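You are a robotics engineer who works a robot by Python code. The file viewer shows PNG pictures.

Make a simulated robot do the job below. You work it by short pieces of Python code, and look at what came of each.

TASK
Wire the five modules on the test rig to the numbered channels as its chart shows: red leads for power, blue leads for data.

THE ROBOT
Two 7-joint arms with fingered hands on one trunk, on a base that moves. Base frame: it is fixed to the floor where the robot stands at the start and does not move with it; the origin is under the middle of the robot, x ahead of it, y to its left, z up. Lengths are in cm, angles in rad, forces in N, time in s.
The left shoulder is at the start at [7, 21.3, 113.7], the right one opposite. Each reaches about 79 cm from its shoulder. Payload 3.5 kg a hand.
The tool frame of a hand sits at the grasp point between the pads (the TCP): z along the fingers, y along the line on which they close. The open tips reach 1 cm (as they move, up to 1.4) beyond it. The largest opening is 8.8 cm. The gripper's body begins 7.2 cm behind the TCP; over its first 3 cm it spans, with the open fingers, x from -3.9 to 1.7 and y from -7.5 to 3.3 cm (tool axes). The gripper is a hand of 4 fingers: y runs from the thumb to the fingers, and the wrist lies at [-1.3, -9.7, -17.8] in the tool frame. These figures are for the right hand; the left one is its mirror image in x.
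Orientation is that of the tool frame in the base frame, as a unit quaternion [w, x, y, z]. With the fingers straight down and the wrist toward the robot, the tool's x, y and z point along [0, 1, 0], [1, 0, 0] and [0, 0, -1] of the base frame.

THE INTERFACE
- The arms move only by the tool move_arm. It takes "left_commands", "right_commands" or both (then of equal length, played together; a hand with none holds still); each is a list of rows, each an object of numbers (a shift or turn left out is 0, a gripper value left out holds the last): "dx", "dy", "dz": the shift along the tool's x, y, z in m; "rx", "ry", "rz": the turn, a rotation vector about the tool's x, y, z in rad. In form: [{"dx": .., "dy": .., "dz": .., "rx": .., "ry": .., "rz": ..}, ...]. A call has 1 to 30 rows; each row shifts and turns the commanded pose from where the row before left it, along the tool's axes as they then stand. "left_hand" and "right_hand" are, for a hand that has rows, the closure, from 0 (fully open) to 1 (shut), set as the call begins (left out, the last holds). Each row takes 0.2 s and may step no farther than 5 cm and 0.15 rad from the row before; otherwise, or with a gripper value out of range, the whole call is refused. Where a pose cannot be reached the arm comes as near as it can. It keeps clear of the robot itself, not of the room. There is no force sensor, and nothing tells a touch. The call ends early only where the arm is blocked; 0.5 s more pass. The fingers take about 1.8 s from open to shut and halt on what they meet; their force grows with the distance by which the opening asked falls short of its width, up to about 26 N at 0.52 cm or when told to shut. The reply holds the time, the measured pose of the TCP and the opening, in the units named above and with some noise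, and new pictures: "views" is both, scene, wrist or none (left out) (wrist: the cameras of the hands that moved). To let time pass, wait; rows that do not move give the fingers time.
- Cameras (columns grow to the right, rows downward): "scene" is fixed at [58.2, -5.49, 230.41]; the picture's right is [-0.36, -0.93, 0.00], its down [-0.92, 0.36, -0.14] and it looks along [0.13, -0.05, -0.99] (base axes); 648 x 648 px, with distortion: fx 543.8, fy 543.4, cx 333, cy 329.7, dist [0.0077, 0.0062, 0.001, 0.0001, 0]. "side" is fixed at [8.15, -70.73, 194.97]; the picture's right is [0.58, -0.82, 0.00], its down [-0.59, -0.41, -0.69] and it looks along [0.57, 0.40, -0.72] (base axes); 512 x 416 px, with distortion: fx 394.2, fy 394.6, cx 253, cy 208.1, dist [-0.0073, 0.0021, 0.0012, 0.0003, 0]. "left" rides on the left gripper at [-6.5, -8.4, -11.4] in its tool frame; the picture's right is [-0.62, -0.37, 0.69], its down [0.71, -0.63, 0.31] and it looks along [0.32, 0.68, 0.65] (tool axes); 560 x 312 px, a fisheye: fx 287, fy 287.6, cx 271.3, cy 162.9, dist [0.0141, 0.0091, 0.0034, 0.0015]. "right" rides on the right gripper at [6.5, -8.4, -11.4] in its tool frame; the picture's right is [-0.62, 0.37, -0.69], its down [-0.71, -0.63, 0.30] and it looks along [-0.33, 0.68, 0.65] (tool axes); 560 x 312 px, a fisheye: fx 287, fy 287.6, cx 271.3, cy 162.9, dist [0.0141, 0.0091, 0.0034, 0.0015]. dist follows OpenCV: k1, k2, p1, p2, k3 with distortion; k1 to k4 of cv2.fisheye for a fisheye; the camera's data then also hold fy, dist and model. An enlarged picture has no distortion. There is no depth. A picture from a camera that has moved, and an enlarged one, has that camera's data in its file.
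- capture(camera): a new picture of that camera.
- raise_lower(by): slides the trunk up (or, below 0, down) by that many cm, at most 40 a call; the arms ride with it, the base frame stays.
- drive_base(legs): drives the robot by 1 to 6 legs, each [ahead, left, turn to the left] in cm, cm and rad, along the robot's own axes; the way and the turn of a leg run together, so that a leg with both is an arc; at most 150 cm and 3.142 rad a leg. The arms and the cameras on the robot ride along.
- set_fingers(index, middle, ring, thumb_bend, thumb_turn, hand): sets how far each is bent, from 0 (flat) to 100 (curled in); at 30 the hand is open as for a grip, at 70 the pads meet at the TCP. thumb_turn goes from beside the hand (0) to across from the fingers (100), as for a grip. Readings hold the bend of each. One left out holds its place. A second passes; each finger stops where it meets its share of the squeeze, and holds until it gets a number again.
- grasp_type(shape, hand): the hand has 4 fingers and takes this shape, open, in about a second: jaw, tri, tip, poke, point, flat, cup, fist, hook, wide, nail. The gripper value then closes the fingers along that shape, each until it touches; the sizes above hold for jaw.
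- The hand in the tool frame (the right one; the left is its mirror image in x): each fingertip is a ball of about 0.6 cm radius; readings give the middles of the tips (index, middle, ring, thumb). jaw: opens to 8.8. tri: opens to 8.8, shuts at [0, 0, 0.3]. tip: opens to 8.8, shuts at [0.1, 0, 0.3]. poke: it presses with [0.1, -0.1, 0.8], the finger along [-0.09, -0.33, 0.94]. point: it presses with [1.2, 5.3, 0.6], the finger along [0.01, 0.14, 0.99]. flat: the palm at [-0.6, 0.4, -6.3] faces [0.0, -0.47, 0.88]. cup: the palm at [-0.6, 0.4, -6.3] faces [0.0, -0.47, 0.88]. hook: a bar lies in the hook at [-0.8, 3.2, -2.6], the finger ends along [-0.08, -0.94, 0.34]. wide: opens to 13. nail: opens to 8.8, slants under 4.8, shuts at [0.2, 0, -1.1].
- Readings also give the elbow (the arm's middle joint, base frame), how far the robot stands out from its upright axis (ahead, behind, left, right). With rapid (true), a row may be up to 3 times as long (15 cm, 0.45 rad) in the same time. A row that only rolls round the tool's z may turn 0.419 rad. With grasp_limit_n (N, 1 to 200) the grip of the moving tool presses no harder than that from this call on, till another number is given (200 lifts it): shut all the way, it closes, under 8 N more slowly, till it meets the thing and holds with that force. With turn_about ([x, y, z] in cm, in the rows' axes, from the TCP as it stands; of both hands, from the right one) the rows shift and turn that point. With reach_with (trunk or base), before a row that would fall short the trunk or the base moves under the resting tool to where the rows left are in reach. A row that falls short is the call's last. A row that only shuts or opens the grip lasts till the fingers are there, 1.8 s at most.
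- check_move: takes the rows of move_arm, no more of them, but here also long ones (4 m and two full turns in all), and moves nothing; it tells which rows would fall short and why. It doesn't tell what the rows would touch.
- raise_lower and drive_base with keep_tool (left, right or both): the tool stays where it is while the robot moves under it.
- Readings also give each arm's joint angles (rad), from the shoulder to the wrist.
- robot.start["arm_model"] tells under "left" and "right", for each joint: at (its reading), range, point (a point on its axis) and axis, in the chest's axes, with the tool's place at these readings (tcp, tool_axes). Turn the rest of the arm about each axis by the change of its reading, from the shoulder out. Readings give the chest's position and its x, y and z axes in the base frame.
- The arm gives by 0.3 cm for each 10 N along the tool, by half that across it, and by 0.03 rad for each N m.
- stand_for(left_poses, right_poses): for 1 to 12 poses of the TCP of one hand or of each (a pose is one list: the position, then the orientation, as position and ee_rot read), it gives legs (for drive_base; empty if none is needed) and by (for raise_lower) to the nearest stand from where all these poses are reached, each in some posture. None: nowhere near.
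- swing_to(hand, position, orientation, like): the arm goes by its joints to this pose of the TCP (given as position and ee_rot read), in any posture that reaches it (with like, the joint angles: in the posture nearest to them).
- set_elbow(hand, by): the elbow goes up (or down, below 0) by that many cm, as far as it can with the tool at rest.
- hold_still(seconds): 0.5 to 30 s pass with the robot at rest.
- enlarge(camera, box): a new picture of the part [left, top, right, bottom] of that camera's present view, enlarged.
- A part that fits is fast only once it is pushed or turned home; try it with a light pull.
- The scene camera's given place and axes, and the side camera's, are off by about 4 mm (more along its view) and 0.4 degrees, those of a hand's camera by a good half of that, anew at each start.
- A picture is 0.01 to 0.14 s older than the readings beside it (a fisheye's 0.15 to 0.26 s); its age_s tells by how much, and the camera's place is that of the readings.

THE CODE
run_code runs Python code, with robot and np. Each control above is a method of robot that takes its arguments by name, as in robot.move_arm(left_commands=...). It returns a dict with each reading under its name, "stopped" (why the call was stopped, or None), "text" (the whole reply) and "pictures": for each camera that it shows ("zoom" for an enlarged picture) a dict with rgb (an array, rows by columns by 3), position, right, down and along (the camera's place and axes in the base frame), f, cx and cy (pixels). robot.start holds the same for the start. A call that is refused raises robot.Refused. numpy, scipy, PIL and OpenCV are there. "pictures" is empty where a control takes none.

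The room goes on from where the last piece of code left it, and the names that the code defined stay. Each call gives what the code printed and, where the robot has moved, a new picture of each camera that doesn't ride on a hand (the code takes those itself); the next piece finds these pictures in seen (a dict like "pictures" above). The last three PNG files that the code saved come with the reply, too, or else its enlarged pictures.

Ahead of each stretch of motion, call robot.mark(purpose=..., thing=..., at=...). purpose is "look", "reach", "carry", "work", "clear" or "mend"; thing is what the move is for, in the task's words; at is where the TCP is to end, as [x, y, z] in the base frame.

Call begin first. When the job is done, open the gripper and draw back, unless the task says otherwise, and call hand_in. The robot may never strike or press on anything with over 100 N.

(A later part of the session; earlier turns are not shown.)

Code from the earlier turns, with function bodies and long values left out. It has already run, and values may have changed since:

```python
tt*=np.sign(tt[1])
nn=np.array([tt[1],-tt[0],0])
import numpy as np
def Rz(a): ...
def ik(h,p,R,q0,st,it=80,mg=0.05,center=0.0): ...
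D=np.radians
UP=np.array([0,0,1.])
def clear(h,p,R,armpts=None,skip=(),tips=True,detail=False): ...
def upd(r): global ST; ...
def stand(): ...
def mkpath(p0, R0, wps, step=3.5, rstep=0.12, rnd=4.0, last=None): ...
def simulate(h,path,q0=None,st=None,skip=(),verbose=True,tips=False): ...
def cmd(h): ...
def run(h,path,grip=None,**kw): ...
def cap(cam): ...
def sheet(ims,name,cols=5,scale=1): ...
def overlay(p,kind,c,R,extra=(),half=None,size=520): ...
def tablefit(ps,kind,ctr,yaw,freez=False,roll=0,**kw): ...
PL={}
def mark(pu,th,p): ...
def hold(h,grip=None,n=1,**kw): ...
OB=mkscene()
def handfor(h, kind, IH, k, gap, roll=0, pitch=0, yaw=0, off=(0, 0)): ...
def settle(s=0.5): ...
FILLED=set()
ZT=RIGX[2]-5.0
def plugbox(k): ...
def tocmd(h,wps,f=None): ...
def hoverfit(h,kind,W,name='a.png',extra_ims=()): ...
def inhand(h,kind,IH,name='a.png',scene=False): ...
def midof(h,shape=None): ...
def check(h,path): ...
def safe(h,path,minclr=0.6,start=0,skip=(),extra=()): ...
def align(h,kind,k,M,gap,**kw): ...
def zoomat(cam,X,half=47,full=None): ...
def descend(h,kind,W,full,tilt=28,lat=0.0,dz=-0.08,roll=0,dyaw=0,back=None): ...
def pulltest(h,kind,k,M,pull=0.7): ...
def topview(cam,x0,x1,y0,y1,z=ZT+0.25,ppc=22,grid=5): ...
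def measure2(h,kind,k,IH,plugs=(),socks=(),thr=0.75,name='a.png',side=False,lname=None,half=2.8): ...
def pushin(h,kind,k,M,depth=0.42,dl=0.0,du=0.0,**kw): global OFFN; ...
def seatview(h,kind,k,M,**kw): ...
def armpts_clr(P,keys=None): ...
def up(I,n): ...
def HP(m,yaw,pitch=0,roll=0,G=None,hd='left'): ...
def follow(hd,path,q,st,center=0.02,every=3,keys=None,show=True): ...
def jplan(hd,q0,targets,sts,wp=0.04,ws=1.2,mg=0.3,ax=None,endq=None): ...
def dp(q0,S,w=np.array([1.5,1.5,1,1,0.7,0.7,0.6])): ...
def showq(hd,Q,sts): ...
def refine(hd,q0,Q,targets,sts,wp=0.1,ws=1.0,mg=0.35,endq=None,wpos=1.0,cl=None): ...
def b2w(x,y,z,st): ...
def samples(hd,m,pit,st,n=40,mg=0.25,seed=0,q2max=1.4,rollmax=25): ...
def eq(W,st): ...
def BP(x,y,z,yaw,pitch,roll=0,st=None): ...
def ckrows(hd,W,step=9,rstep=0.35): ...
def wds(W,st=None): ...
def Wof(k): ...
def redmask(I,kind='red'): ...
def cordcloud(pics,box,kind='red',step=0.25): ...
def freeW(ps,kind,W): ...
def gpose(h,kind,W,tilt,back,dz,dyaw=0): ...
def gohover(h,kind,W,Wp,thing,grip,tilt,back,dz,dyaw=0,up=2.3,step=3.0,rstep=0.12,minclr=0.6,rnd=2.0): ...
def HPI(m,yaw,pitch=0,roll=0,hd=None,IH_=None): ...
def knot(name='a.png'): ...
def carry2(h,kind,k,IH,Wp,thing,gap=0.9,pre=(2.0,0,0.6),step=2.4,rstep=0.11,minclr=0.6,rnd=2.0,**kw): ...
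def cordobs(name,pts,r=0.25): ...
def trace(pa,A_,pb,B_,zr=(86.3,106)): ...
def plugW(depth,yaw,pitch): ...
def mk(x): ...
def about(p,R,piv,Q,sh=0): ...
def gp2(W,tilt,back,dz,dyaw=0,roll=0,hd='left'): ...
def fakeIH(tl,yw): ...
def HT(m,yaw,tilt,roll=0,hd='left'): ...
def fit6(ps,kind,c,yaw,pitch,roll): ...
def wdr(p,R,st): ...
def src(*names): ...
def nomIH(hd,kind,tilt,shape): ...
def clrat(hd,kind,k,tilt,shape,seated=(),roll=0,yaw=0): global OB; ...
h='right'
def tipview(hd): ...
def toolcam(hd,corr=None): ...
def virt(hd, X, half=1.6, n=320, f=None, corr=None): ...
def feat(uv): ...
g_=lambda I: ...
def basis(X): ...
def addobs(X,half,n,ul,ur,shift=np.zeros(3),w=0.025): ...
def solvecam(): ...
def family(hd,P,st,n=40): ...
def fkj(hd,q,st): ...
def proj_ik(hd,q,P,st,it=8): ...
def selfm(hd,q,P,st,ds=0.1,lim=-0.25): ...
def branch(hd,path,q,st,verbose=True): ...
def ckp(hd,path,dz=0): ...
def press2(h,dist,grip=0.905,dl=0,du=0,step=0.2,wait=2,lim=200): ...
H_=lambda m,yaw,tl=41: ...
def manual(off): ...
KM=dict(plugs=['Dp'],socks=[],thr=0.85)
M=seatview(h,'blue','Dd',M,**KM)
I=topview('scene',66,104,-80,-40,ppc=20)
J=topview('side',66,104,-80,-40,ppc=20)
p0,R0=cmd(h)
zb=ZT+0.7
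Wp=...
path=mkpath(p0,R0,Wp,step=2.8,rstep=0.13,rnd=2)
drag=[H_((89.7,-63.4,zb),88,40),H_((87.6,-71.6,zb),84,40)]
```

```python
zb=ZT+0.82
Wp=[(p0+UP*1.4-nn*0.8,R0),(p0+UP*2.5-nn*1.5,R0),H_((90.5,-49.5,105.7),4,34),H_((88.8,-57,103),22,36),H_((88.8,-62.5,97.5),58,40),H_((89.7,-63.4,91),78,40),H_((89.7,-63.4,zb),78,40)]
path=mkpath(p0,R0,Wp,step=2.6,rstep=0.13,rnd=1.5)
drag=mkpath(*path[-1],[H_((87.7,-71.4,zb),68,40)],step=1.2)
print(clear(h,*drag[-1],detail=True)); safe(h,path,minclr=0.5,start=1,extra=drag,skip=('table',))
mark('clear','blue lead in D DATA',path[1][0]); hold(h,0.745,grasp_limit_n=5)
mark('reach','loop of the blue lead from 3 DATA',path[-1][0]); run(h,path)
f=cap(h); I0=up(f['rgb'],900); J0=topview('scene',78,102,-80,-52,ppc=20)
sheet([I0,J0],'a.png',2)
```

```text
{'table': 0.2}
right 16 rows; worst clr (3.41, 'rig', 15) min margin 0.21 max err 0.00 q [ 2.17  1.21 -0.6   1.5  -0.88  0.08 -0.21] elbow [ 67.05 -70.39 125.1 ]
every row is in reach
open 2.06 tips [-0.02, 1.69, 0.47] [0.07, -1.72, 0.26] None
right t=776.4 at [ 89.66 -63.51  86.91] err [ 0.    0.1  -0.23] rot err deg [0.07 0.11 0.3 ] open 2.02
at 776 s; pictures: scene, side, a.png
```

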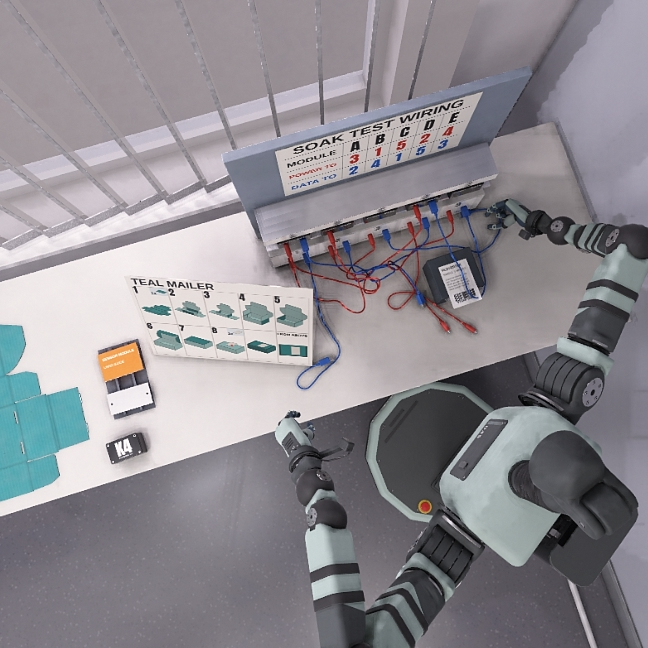

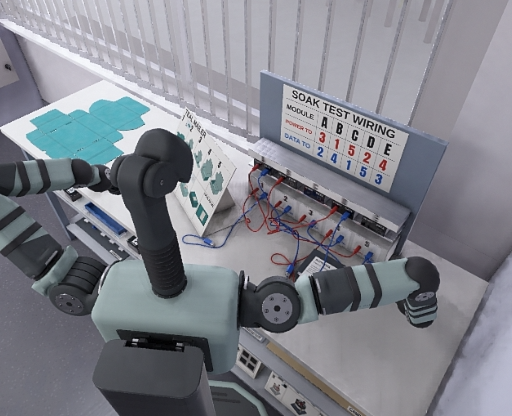

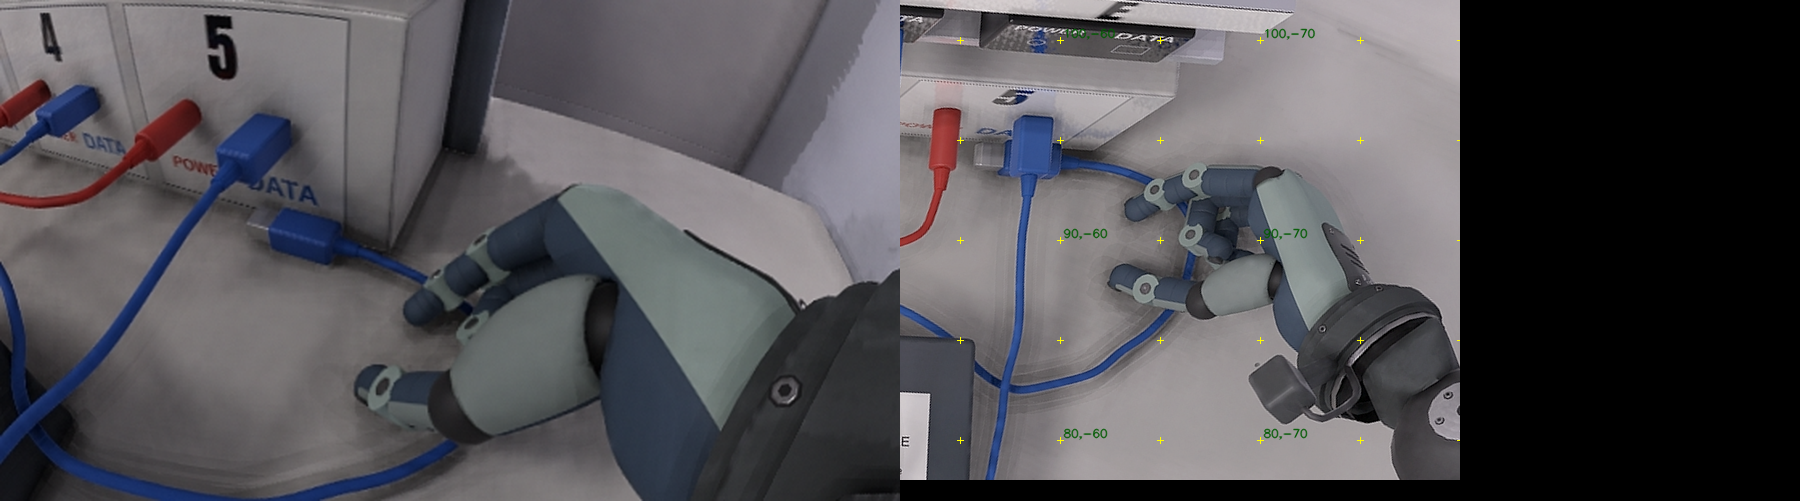

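```python
drag=mkpath(*cmd(h),[H_((87.5,-72.5,zb),66,40)],step=1.3); print(clear(h,*drag[-1],detail=True),check(h,drag))
mark('work','draw the free blue plug out by its loop',drag[-1][0]); run(h,drag); settle()
f=cap(h); I0=up(f['rgb'],900); J0=topview('scene',78,102,-82,-48,ppc=20)
sheet([I0,J0],'a.png',2)
```

```text
{'table': 0.2} every row is in reach
right t=778.7 at [ 87.42 -72.62  86.95] err [ 0.01  0.07 -0.19] rot err deg [0.1  0.17 0.1 ] open 2.33
at 779 s; pictures: scene, side, a.png
```

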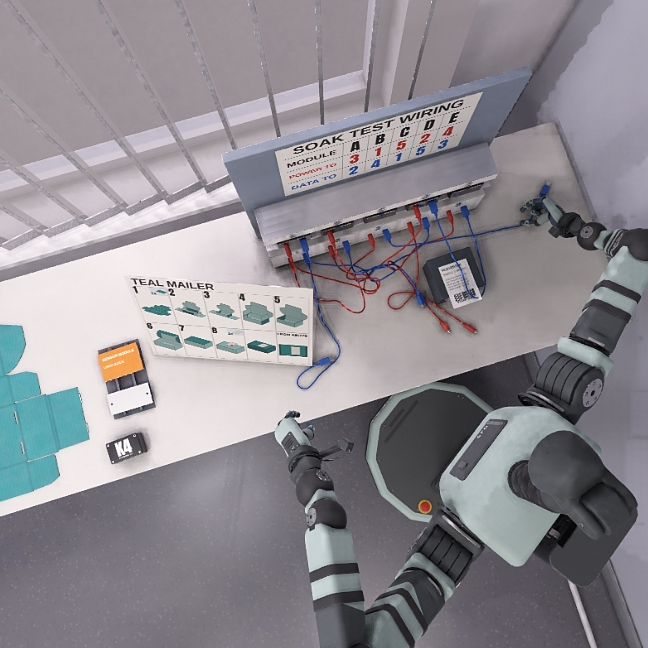

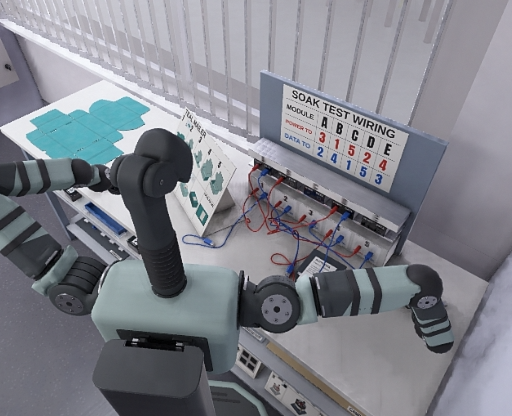

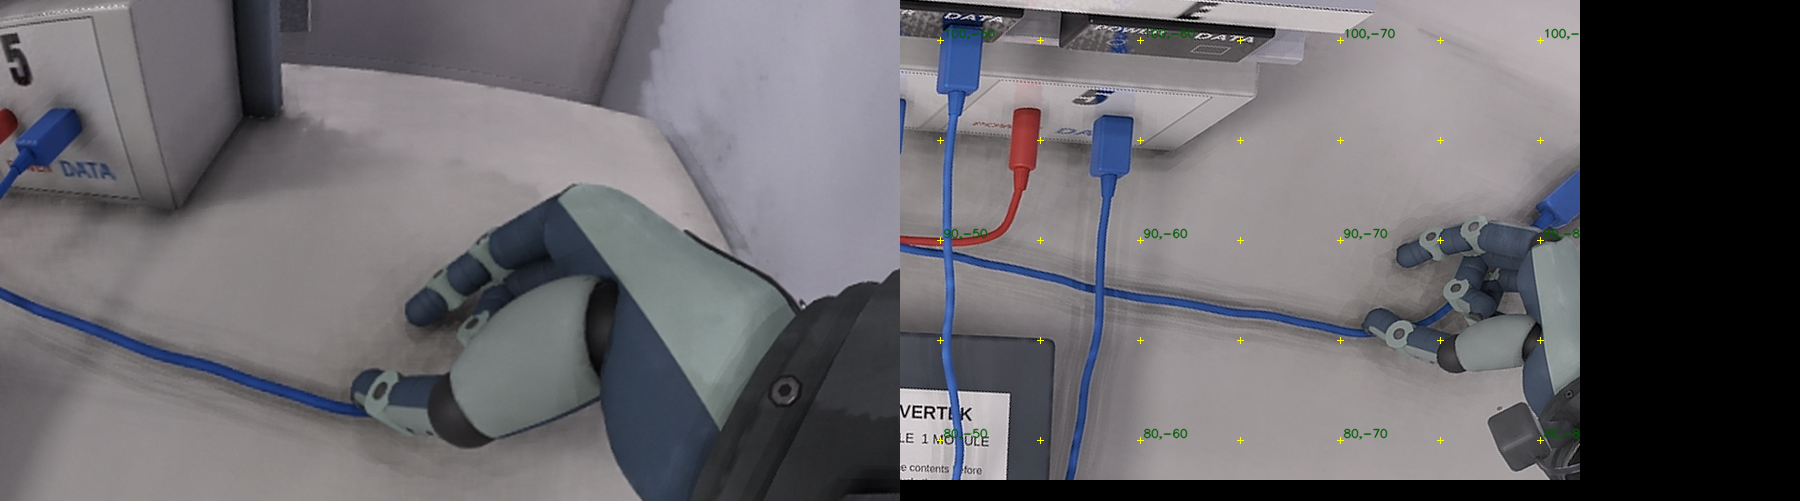

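```python
p0,R0=cmd(h)
Wp=[(p0+UP*1.5+np.array([0.6,0.8,0]),R0),H_((88.8,-72,92),50,40),H_((89,-74,95),5,40)]
path=mkpath(p0,R0,Wp,step=1.8,rstep=0.13,rnd=1.0); safe(h,path,minclr=0.5,start=1)
mark('reach','blue lead for E DATA',path[-1][0]); run(h,path); settle()
I=topview('scene',76,104,-92,-56,ppc=22); J=topview('side',76,104,-92,-56,ppc=22); sheet([I,J],'a.png',2); print(OB['wall'],OB['table'])
```

```text
right 10 rows; worst clr (3.58, 'table', 0) min margin 0.47 max err 0.00 q [ 2.11  0.44 -0.76  2.01  0.12  0.64  1.7 ] elbow [ 72.86 -51.09 133.61]
every row is in reach
right t=782.6 at [ 88.84 -73.82  94.97] err [ 0.05  0.2  -0.22] rot err deg [-0.01  0.3   0.37] open 2.34
('b', array([ 31.65, -95.42, 125.  ]), array([[ 1.  ,  0.08,  0.  ],
       [-0.08,  1.  ,  0.  ],
       [ 0.  ,  0.  ,  1.  ]]), array([ 90. ,   8.5, 125. ])) ('b', array([88.56, 20.52, 84.06]), array([[ 1.  ,  0.08,  0.  ],
       [-0.08,  1.  ,  0.  ],
       [ 0.  ,  0.  ,  1.  ]]), array([ 30.1 , 111.5 ,   2.06]))
at 783 s; pictures: scene, side, a.png
```

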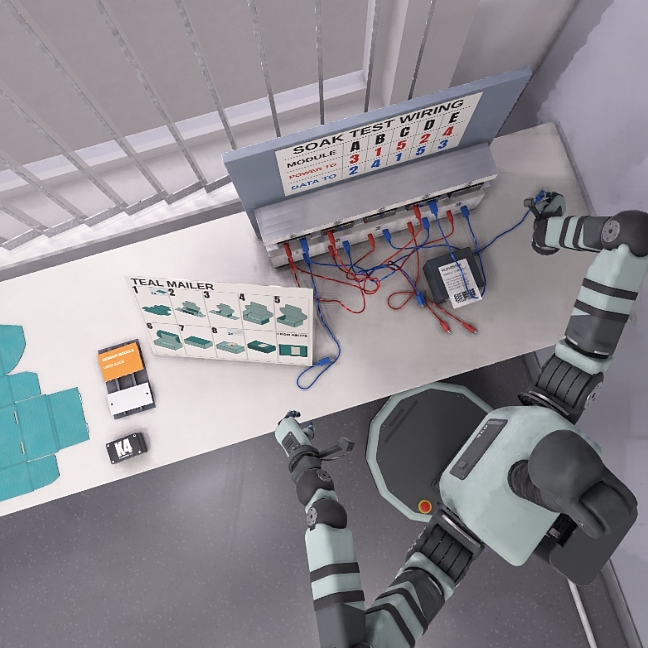

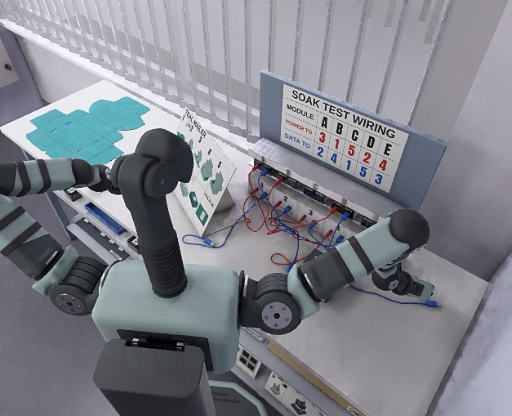

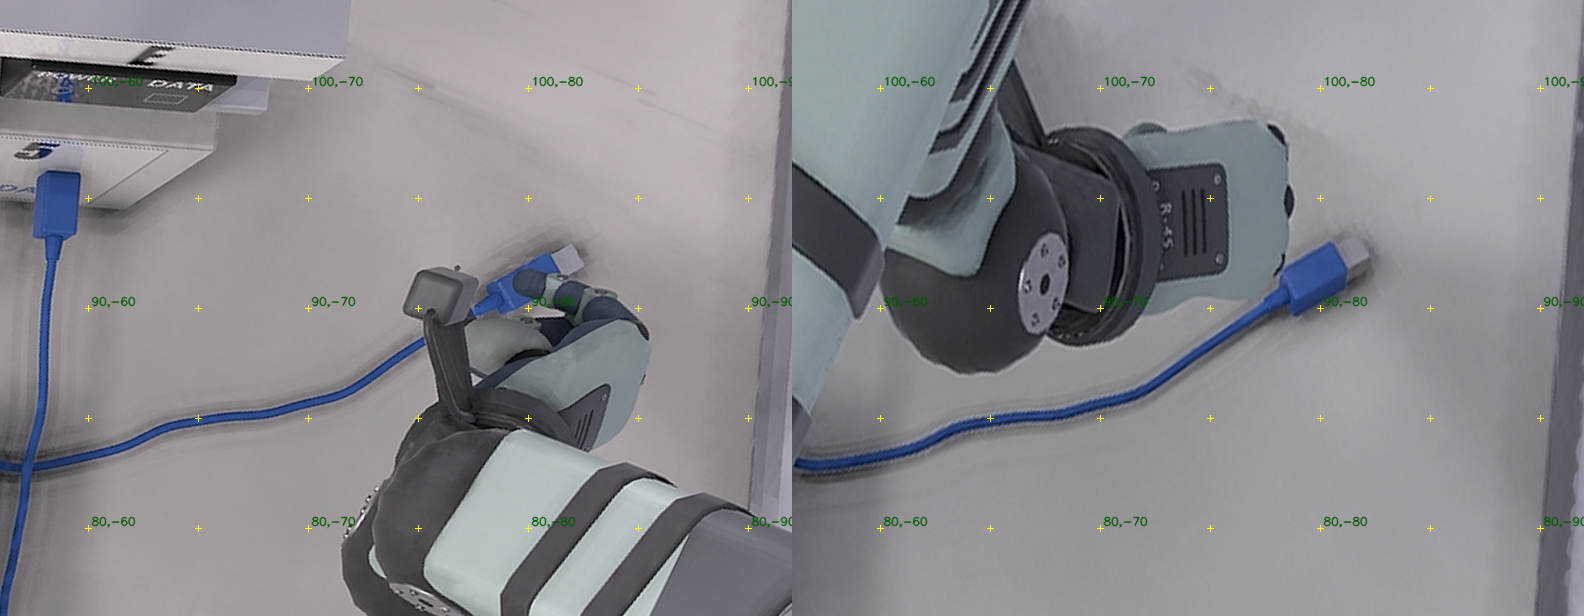

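```python
P5=[zoomat('side',np.array([91.1,-79.6,ZT]),43),zoomat(h,np.array([91.1,-79.6,ZT+0.6]),58,cap(h))]
W=PL['b4a']=tablefit(P5[:1],'blue',np.array([91.2,-79.6]),D(-62))
sheet([overlay(p,'blue',*W,size=450,half=4) for p in P5],'a.png',2)
g,G=gpose(h,'blue',W,40,2.1,0.02); print(g,wdr(g,G,stand()),clear(h,g,G,detail=True))
path=mkpath(*cmd(h),[(g+UP*4.8,G),(g+UP*2.3,G)],step=3,rstep=0.13,rnd=2); simulate(h,path)
IHn=nomIH(h,'blue',40,'tip'); tE=handfor(h,'blue',IHn,'Ed',0.9); sE=handfor(h,'blue',IHn,'Ed',-2.4)
car=[(g,G),(g+UP*3,G),HPI((89.5,-73,96),-45,IH_=IHn),HPI((88.5,-63,102),-18,IH_=IHn),tE,sE]
print(check(h,path+mkpath(*path[-1],car,step=3.5,rstep=0.15)))
```

```text
fit n [87] med|r| 0.012 inl 0.98
blue centre [ 91.06 -79.65  86.72] yaw -60.6 pitch 0.0
[ 90.6  -78.82  86.93] 54 {'table': -0.0, 'rig': 1.1, 'rigtop': -0.6, 'mod4': 1.7}
right 11 rows; worst clr (-0.7, 'rigtop', 9) min margin 0.54 max err 0.00 q [ 1.59  0.57 -0.23  0.93  0.91 -0.7   2.18] elbow [ 75.09 -52.37 119.61]
every row is in reach
at 783 s; pictures: scene, side, a.png
```

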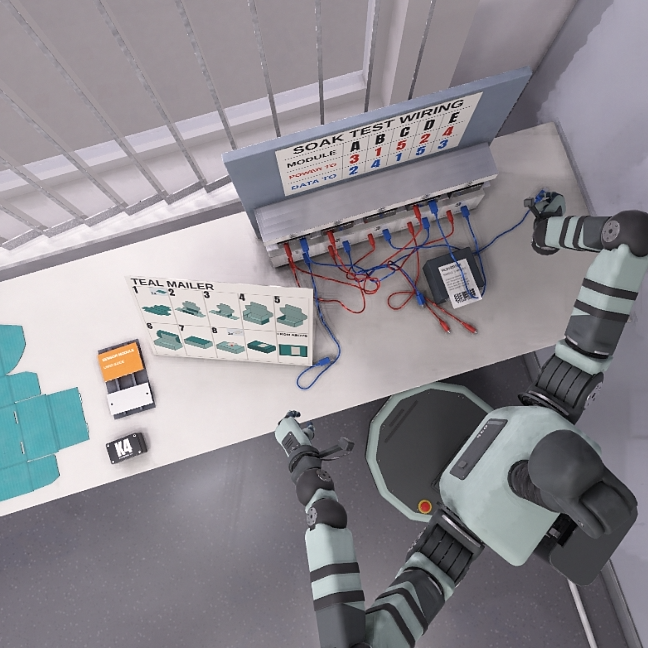

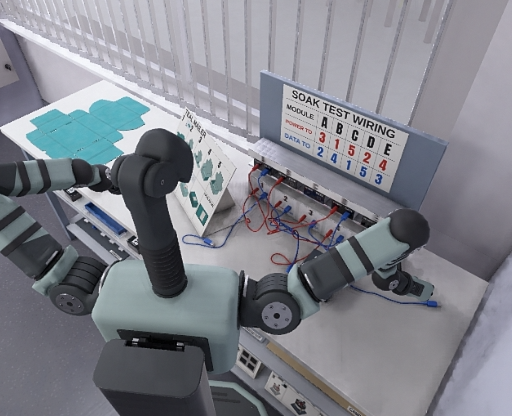

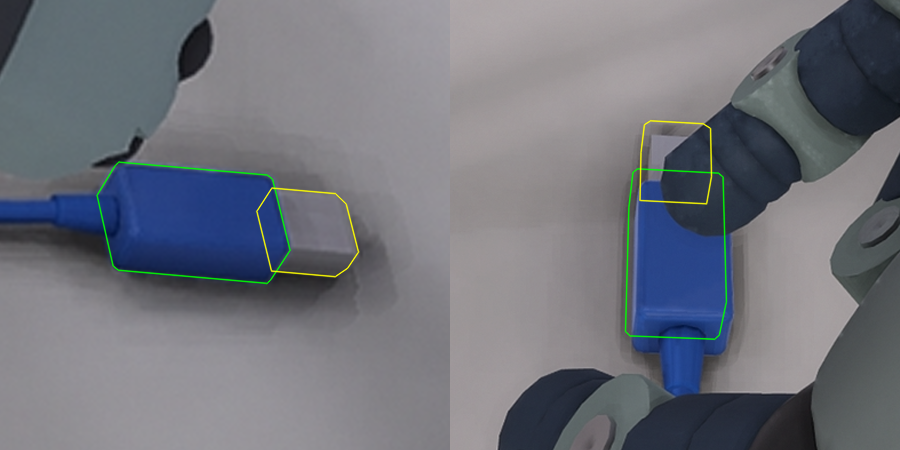

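```python
for k in('rig','rigtop','mod4','board'): print(k,np.round(OB[k][1],1),np.round(OB[k][3],1))
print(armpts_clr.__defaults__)
q0=np.array(ST['right_joint angles'])
for tl in(15,22,30,40,48):
    row=[]
    for dy in(0,6,12,18,24):
        g_1,G_1=gpose(h,'blue',W,tl,2.0,0.02,dy); out=[]
        for up_ in(0,2.5):
            P=(g_1+UP*up_,G_1); q,ep,er,A=ik(h,*P,np.array([1.59,0.57,-0.23,0.93,0.91,-0.7,2.18]),stand()); c=clear(h,*P,detail=True,skip=('table',)); out+= [min(c.values()) if c else 6, armpts_clr(A)[0]]
        row.append((dy,round(min(out[0],out[2]),1),round(min(out[1],out[3]),1),wdr(g_1,G_1,stand())))
    print(tl,[tuple(float(v) for v in r) for r in row])
```

```text
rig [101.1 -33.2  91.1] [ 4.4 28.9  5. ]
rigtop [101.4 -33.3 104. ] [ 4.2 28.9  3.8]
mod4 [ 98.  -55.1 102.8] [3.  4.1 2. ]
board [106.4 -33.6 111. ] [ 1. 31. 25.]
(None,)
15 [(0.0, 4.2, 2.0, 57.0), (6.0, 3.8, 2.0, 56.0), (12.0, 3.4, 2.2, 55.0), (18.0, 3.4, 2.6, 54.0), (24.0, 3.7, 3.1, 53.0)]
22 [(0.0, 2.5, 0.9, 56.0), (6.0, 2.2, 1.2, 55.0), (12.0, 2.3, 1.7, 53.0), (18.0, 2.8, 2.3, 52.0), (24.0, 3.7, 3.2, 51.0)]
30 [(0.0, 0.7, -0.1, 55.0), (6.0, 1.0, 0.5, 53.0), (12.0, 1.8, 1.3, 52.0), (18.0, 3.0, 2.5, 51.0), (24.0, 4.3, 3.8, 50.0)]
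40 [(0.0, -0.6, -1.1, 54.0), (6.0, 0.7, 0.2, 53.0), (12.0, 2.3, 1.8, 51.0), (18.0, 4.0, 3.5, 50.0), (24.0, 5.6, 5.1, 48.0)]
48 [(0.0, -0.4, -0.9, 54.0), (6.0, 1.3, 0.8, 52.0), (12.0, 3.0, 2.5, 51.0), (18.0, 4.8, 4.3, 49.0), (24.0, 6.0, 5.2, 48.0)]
at 783 s; pictures: none, as the robot has not moved
```

```python
Ww=tablefit(P5[1:],'blue',np.array([90.9,-79.5]),D(-60.6)); W=PL['b4a']=((W[0]+Ww[0])/2,W[1])
W2,full=gohover(h,'blue',W,[],'blue lead for E DATA',0.745,44,1.95,0.02,dyaw=12,step=2.6,rstep=0.11,minclr=1.5)
print(ST['right_joint angles'],ST['right_elbow'])
sheet([up(zoomat('side',np.array([92,-66,98.]),60)['rgb'],700),up(zoomat('scene',np.array([92,-68,98.]),70)['rgb'],700)],'b.png',2)
```

```text
fit n [62] med|r| 0.004 inl 1.00
blue centre [ 90.83 -79.46  86.72] yaw -61.0 pitch -0.0
grasp clr {'table': 0.7, 'rig': 3.0, 'rigtop': 3.0, 'mod4': 3.9, 'plug5d': 5.9}
right 11 rows; worst clr (2.88, 'rigtop', 10) min margin 0.53 max err 0.00 q [ 1.72  0.6  -0.19  1.22  0.91 -0.31  2.22] elbow [ 75.1  -53.14 122.81]
every row is in reach
right t=785.8 at [ 90.65 -78.92  89.11] err [ 0.2   0.17 -0.32] rot err deg [0.14 0.01 0.03] open 2.34
fit n [56] med|r| 0.004 inl 0.98
camera shift [ 0.04 -0.15  0.02] prior [ 0.06 -0.   -0.03] dyaw 0.0 tips in plug frame [array([-1.4 , -1.75,  2.11]), array([-2.13,  1.65,  2.3 ])]
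[1.707, 0.777, 0.154, 1.121, 1.197, -0.094, 1.998] [74.32, -57.21, 121.6]
at 786 s; pictures: scene, side, a.png, b.png
```

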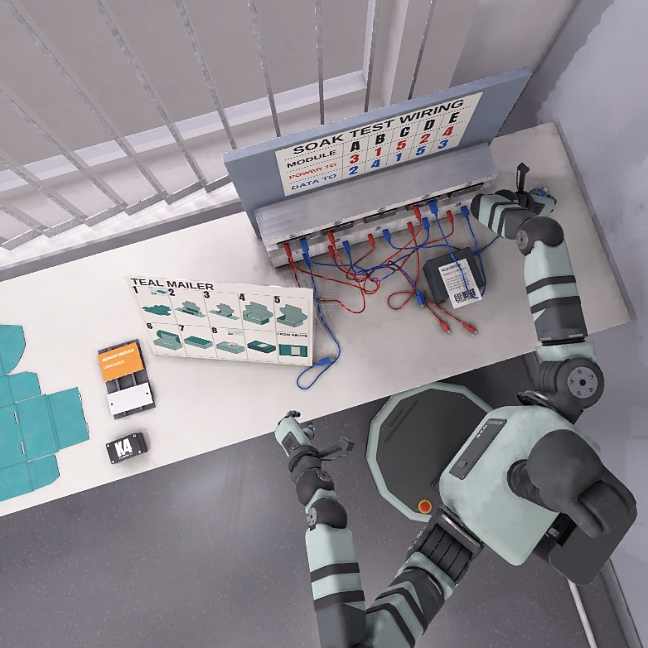

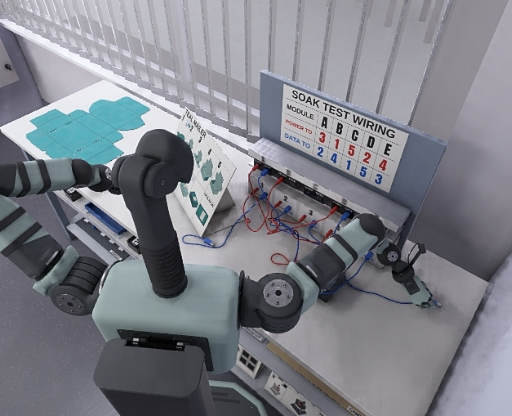

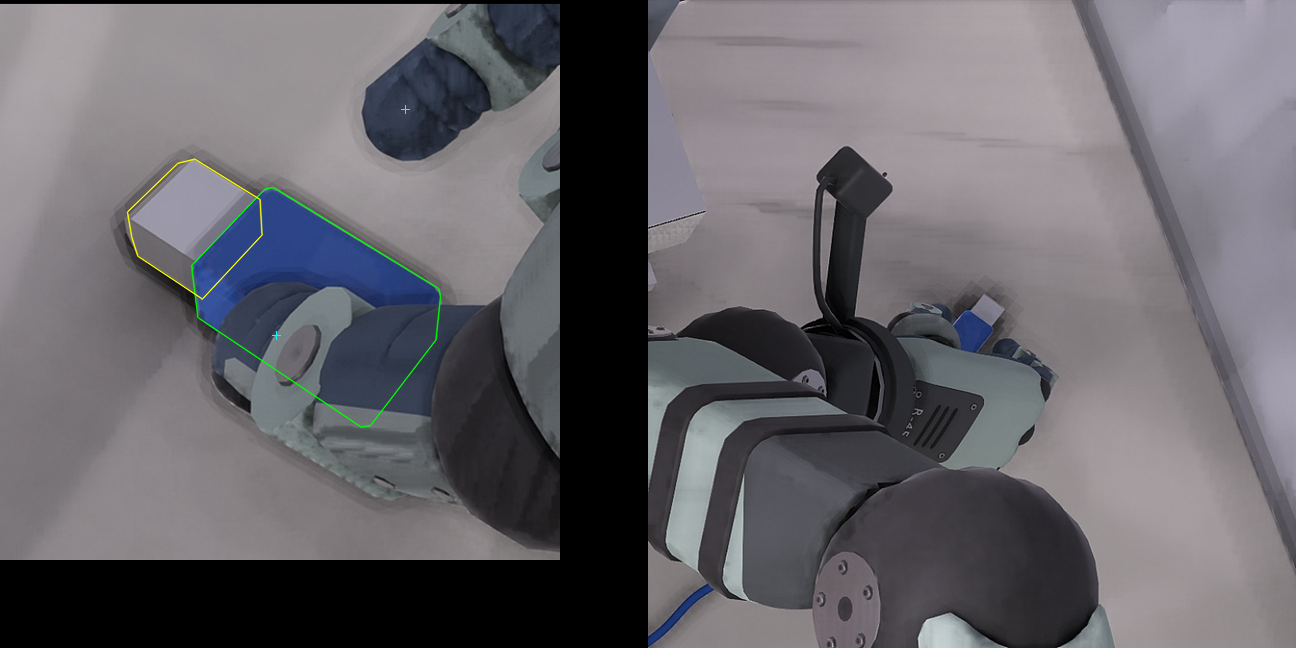

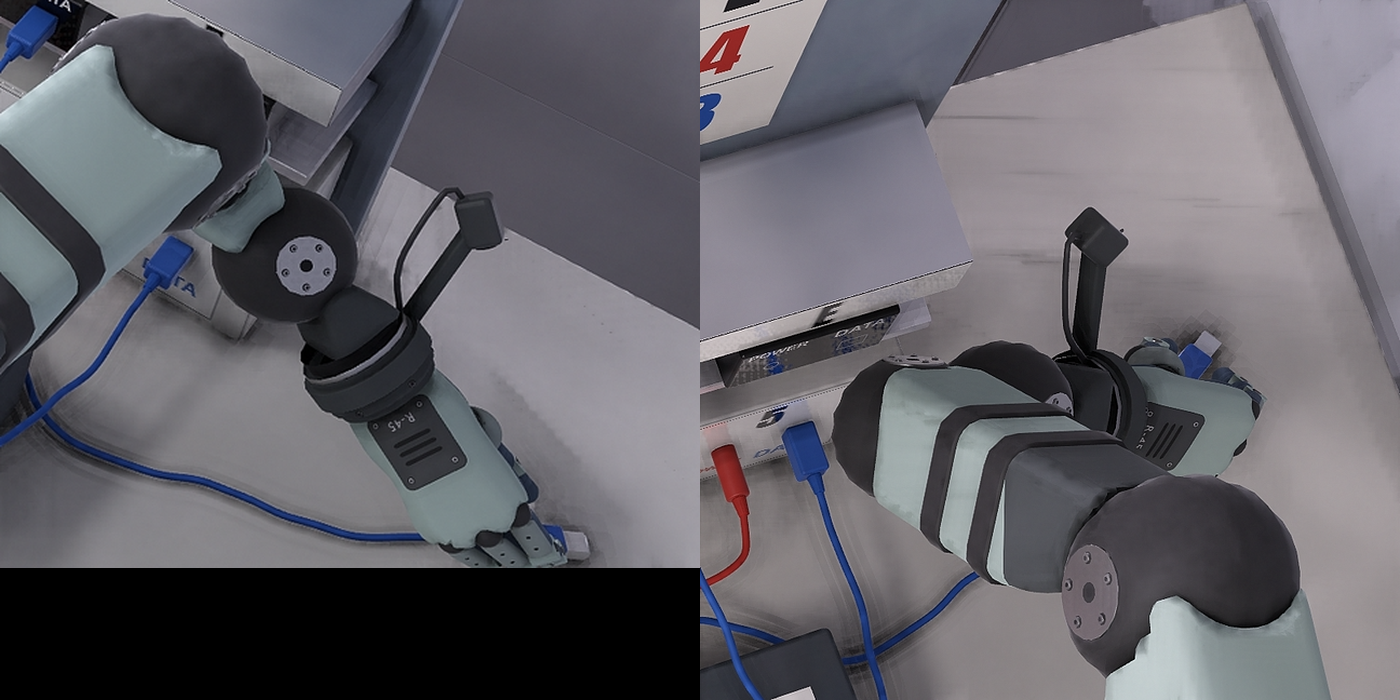

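```python
g,G=descend(h,'blue',W2,full,tilt=44,dz=0.0,back=2.08,dyaw=10); settle()
W3,full=hoverfit(h,'blue',W2,extra_ims=[zoomat('scene',np.array([92,-68,95.]),60)['rgb']])
```

```text
clr {'table': 0.7, 'rig': 2.5, 'rigtop': 2.5, 'mod4': 3.4, 'plug5d': 5.7}
right t=787.5 at [ 90.48 -78.55  87.02] err [ 0.13  0.19 -0.19] rot err deg [0.01 0.04 0.03] open 2.34
fit n [75] med|r| 0.005 inl 0.97
camera shift [ 0.05 -0.16 -0.04] prior [ 0.05 -0.   -0.03] dyaw -0.1 tips in plug frame [array([-1.87, -1.64,  0.04]), array([-2.48,  1.72,  0.24])]
at 788 s; pictures: scene, side, a.png
```

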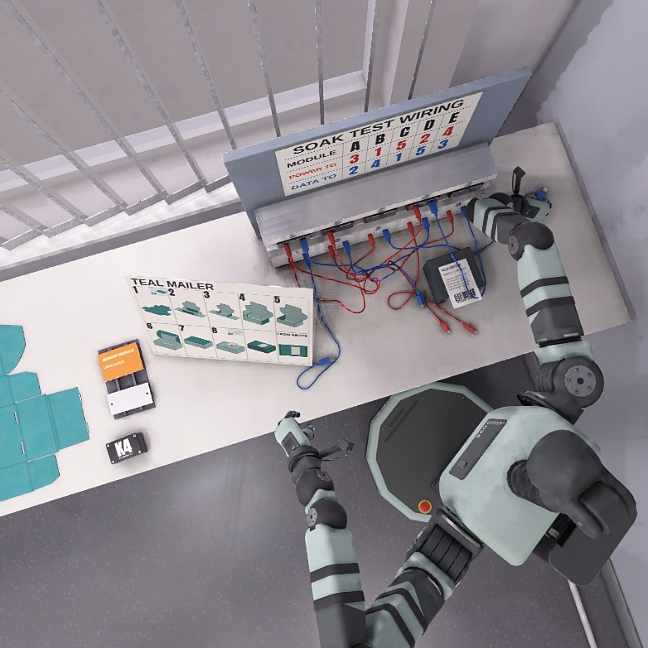

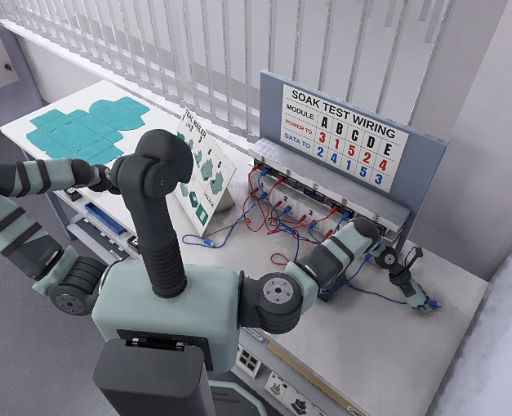

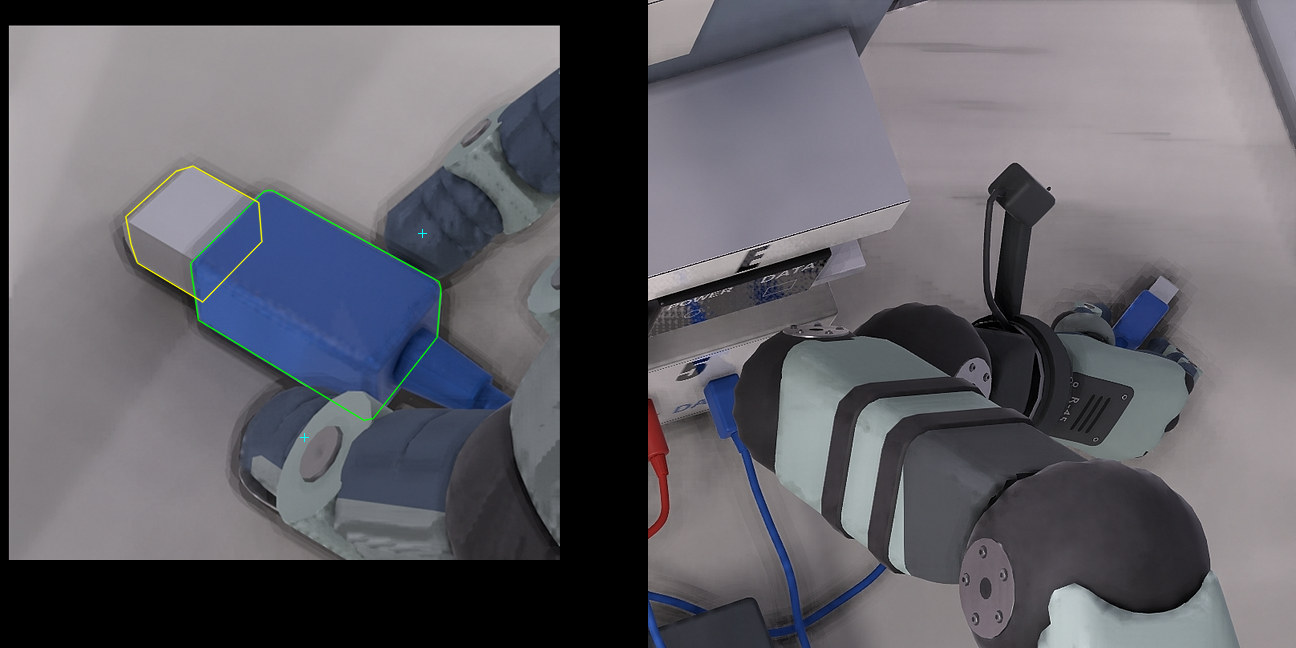

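```python
pc,Rc_=cmd(h); run(h,[(pc+W3[1][:,0]*0.16-UP*0.12,Rc_)])
hold(h,1.0,grasp_limit_n=5); p0,R0=cmd(h); mark('carry','blue lead for E DATA',p0+UP*2.6)
run(h,[(p0+(UP*2.6-nn*0.8)*t,R0) for t in (0,0.2,0.5,0.8,1)],grip=1.0,grasp_limit_n=17); settle()
c_,R_=nomIH(h,'blue',44,'tip'); R_=R_@Rz(D(-7)); IH=(midof(h)+R_[:,0]*2.1,R_)
IH,_=inhand(h,'blue',IH); print(ST['right_fingertips'])
```

```text
right t=788.7 at [ 90.47 -78.63  86.98] err [ 0.05  0.25 -0.11] rot err deg [-0.07 -0.04  0.15] open 2.26
open 0.8 tips [-0.01, 1.23, 0.41] [0.03, -1.38, 0.32] None
right t=790.9 at [ 89.8  -78.68  89.34] err [ 0.17  0.14 -0.35] rot err deg [0.09 0.05 0.21] open 1.22
fit n [64] med|r| 0.005 inl 1.00
in hand: pinch at [-1.99 -0.01 -0.  ] tilt 44.6 yaw 7.4 roll 0.1 bias 0.002
[[0.1, 1.06, 0.29], [-0.68, -0.27, -4.93], [-2.14, -0.42, -5.51], [0.24, -1.31, 0.2]]
at 791 s; pictures: scene, side, a.png
```

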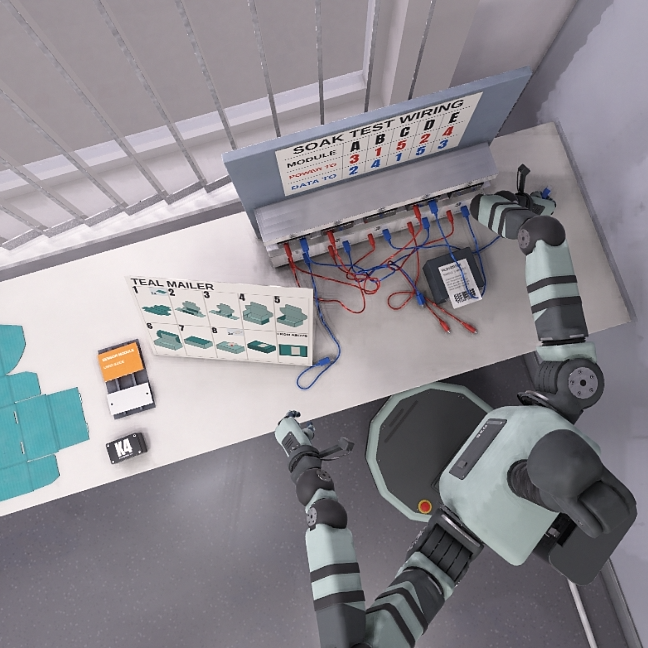

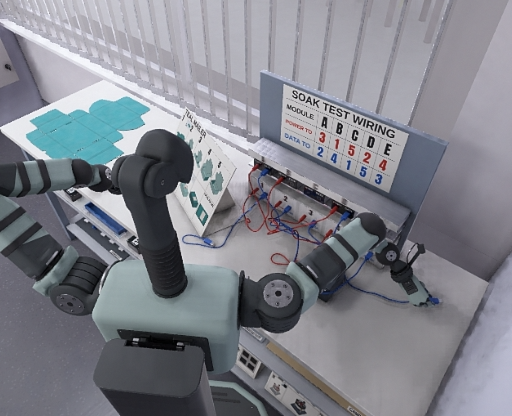

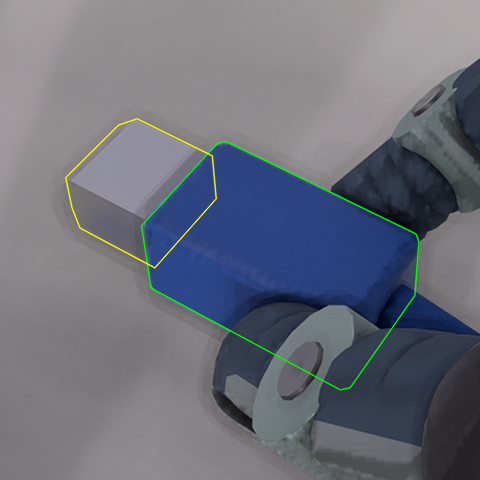

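```python
tE=handfor(h,'blue',IH,'Ed',1.0)
Wp=[HPI((88,-76,93.5),-40),HPI((87,-68,99.5),-20),HPI((88,-60,102.4),-8)]
b=(tE[0]-nn*0.8-tt*0.4,tE[1])
path=mkpath(*cmd(h),tocmd(h,Wp+[b,tE]),step=2.2,rstep=0.1,rnd=2)
print([wdr(*P,stand()) for P in path],clear(h,*handfor(h,'blue',IH,'Ed',-1.3),detail=True)); safe(h,path,minclr=1.5,extra=[(path[-1][0]+nn*3.5,path[-1][1])])
mark('carry','blue lead for E DATA',tE[0]); run(h,path); settle()
print(ST['right_joint angles'],ST['right_opening'])
KM=dict(plugs=['Dd'],socks=['Ed','Ep'],thr=0.85)
M=measure2(h,'blue','Ed',IH,lname='b.png',**KM)
```

```text
[48, 45, 42, 40, 38, 36, 34, 32, 31, 31, 30, 30, 30, 31, 32] {'rigtop': 1.7, 'mod4': 1.2}
right 15 rows; worst clr (4.19, 'table', 0) min margin 0.25 max err 0.00 q [ 2.39  0.21 -0.17  2.19  0.87  0.33  2.1 ] elbow [ 67.69 -45.26 140.94]
every row is in reach
right t=794.9 at [ 90.21 -56.7  102.9 ] err [ 0.08  0.18 -0.26] rot err deg [-0.07  0.16 -0.08] open 1.22
[2.405, 0.44, 0.028, 2.171, 1.148, 0.384, 2.054] 1.22
loc2 [('Dd', 14, 0.005), ('Ed', array([-0.  , -0.01])), ('Ep', array([-0.  ,  0.01]))] shift [ 0.1  -0.17  0.01] rot [0.21 0.06 0.04]
wrist tip vs Ed : depth -1.02 left -0.03 up 0.25 | yaw 2.1 pitch 0.8 roll -0.3 | face gap 2.32
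fit n [64, 66] med|r| 0.006 inl 0.99
in hand: pinch at [-1.96 -0.02 -0.01] tilt 43.8 yaw 5.2 roll -0.9 bias -0.002
both  tip vs Ed : depth -1.05 left -0.03 up 0.27 | yaw 1.9 pitch 0.8 roll -1.1 | face gap 2.34
at 795 s; pictures: scene, side, b.png, a.png
```

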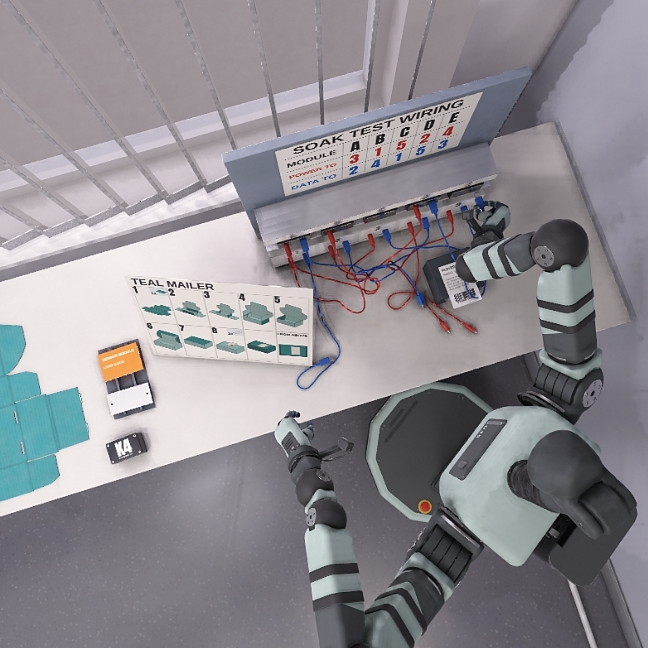

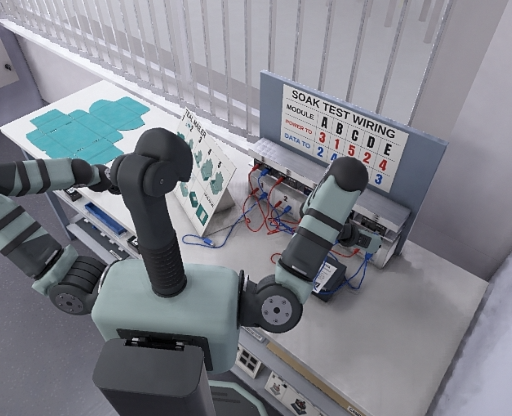

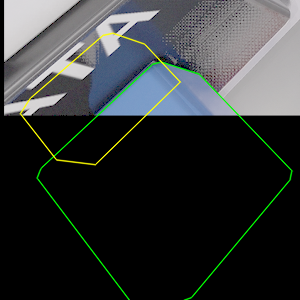

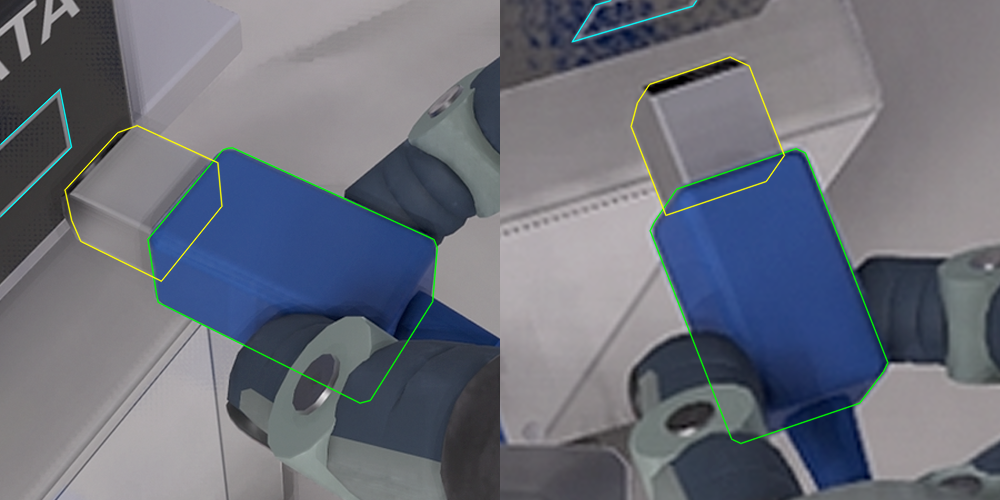

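```python
KM=dict(plugs=[],socks=['Ed','Ep'],thr=0.85)
align(h,'blue','Ed',M,0.25,yaw=-0.5,pitch=0,roll=0)
M=measure2(h,'blue','Ed',M['IHb'],**KM); print(ST['right_fingertips'])
```

```text
seated clr {'rigtop': 1.7, 'mod4': 1.2}
right t=796.2 at [ 91.03 -56.67 102.81] err [ 0.11  0.1  -0.13] rot err deg [-0.02  0.06  0.05] open 1.22
loc2 [('Ed', array([-0.01,  0.01])), ('Ep', array([ 0.01, -0.01]))] shift [ 0.07 -0.17  0.03] rot [0.14 0.04 0.05]
wrist tip vs Ed : depth -0.29 left 0.03 up 0.04 | yaw 0.1 pitch -0.1 roll 0.7 | face gap 1.59
fit n [64, 66] med|r| 0.004 inl 1.00
in hand: pinch at [-1.98 -0.02 -0.  ] tilt 44.8 yaw 5.5 roll -0.9 bias 0.001
both  tip vs Ed : depth -0.29 left 0.00 up -0.00 | yaw -0.6 pitch -0.9 roll -0.2 | face gap 1.58
[[0.1, 1.06, 0.29], [-0.68, -0.27, -4.93], [-2.14, -0.42, -5.51], [0.09, -1.34, 0.29]]
at 797 s; pictures: scene, side, a.png
```

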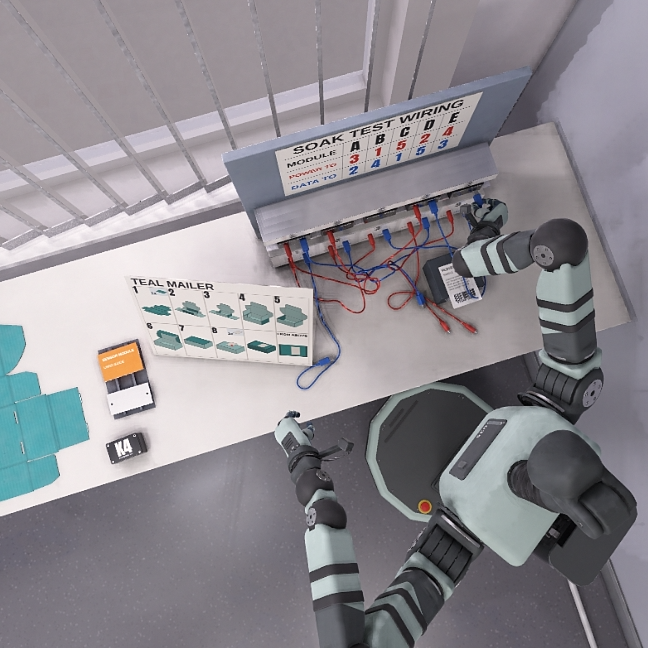

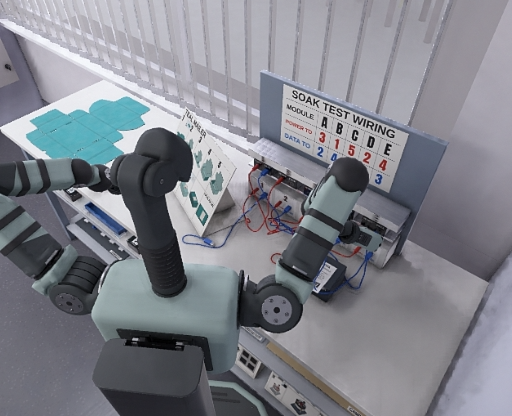

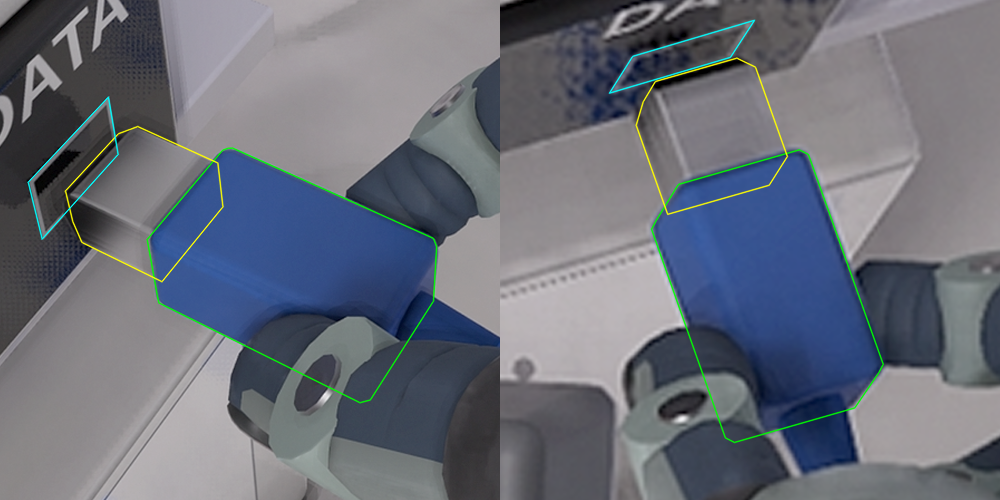

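```python
KM=dict(plugs=[],socks=['Ep'],thr=0.85)
M=pushin(h,'blue','Ed',M,0.6,0.0,0.0,**KM); print(ST['right_fingertips'])
```

```text
right t=798.2 at [ 91.56 -56.82 102.75] err [-0.25  0.02 -0.19] rot err deg [-0.13  0.28  0.01] open 1.18
loc2 [('Ep', array([-0.  , -0.01]))] shift [ 0.09 -0.13  0.09] rot [0.16 0.   0.07]
wrist tip vs Ed : depth 0.03 left 0.21 up -0.11 | yaw 7.7 pitch -1.2 roll 0.3 | face gap 1.25
fit n [64, 65] med|r| 0.011 inl 0.98
in hand: pinch at [-1.72 -0.13 -0.01] tilt 46.4 yaw -1.7 roll -2.3 bias -0.010
both  tip vs Ed : depth -0.00 left 0.24 up -0.04 | yaw 6.5 pitch -2.6 roll -1.6 | face gap 1.29
load [ 0.32  0.14 -0.04]
[[0.0, 1.15, 0.33], [-0.68, -0.27, -4.93], [-2.14, -0.42, -5.51], [-0.16, -1.21, 0.13]]
at 799 s; pictures: scene, side, a.png
```

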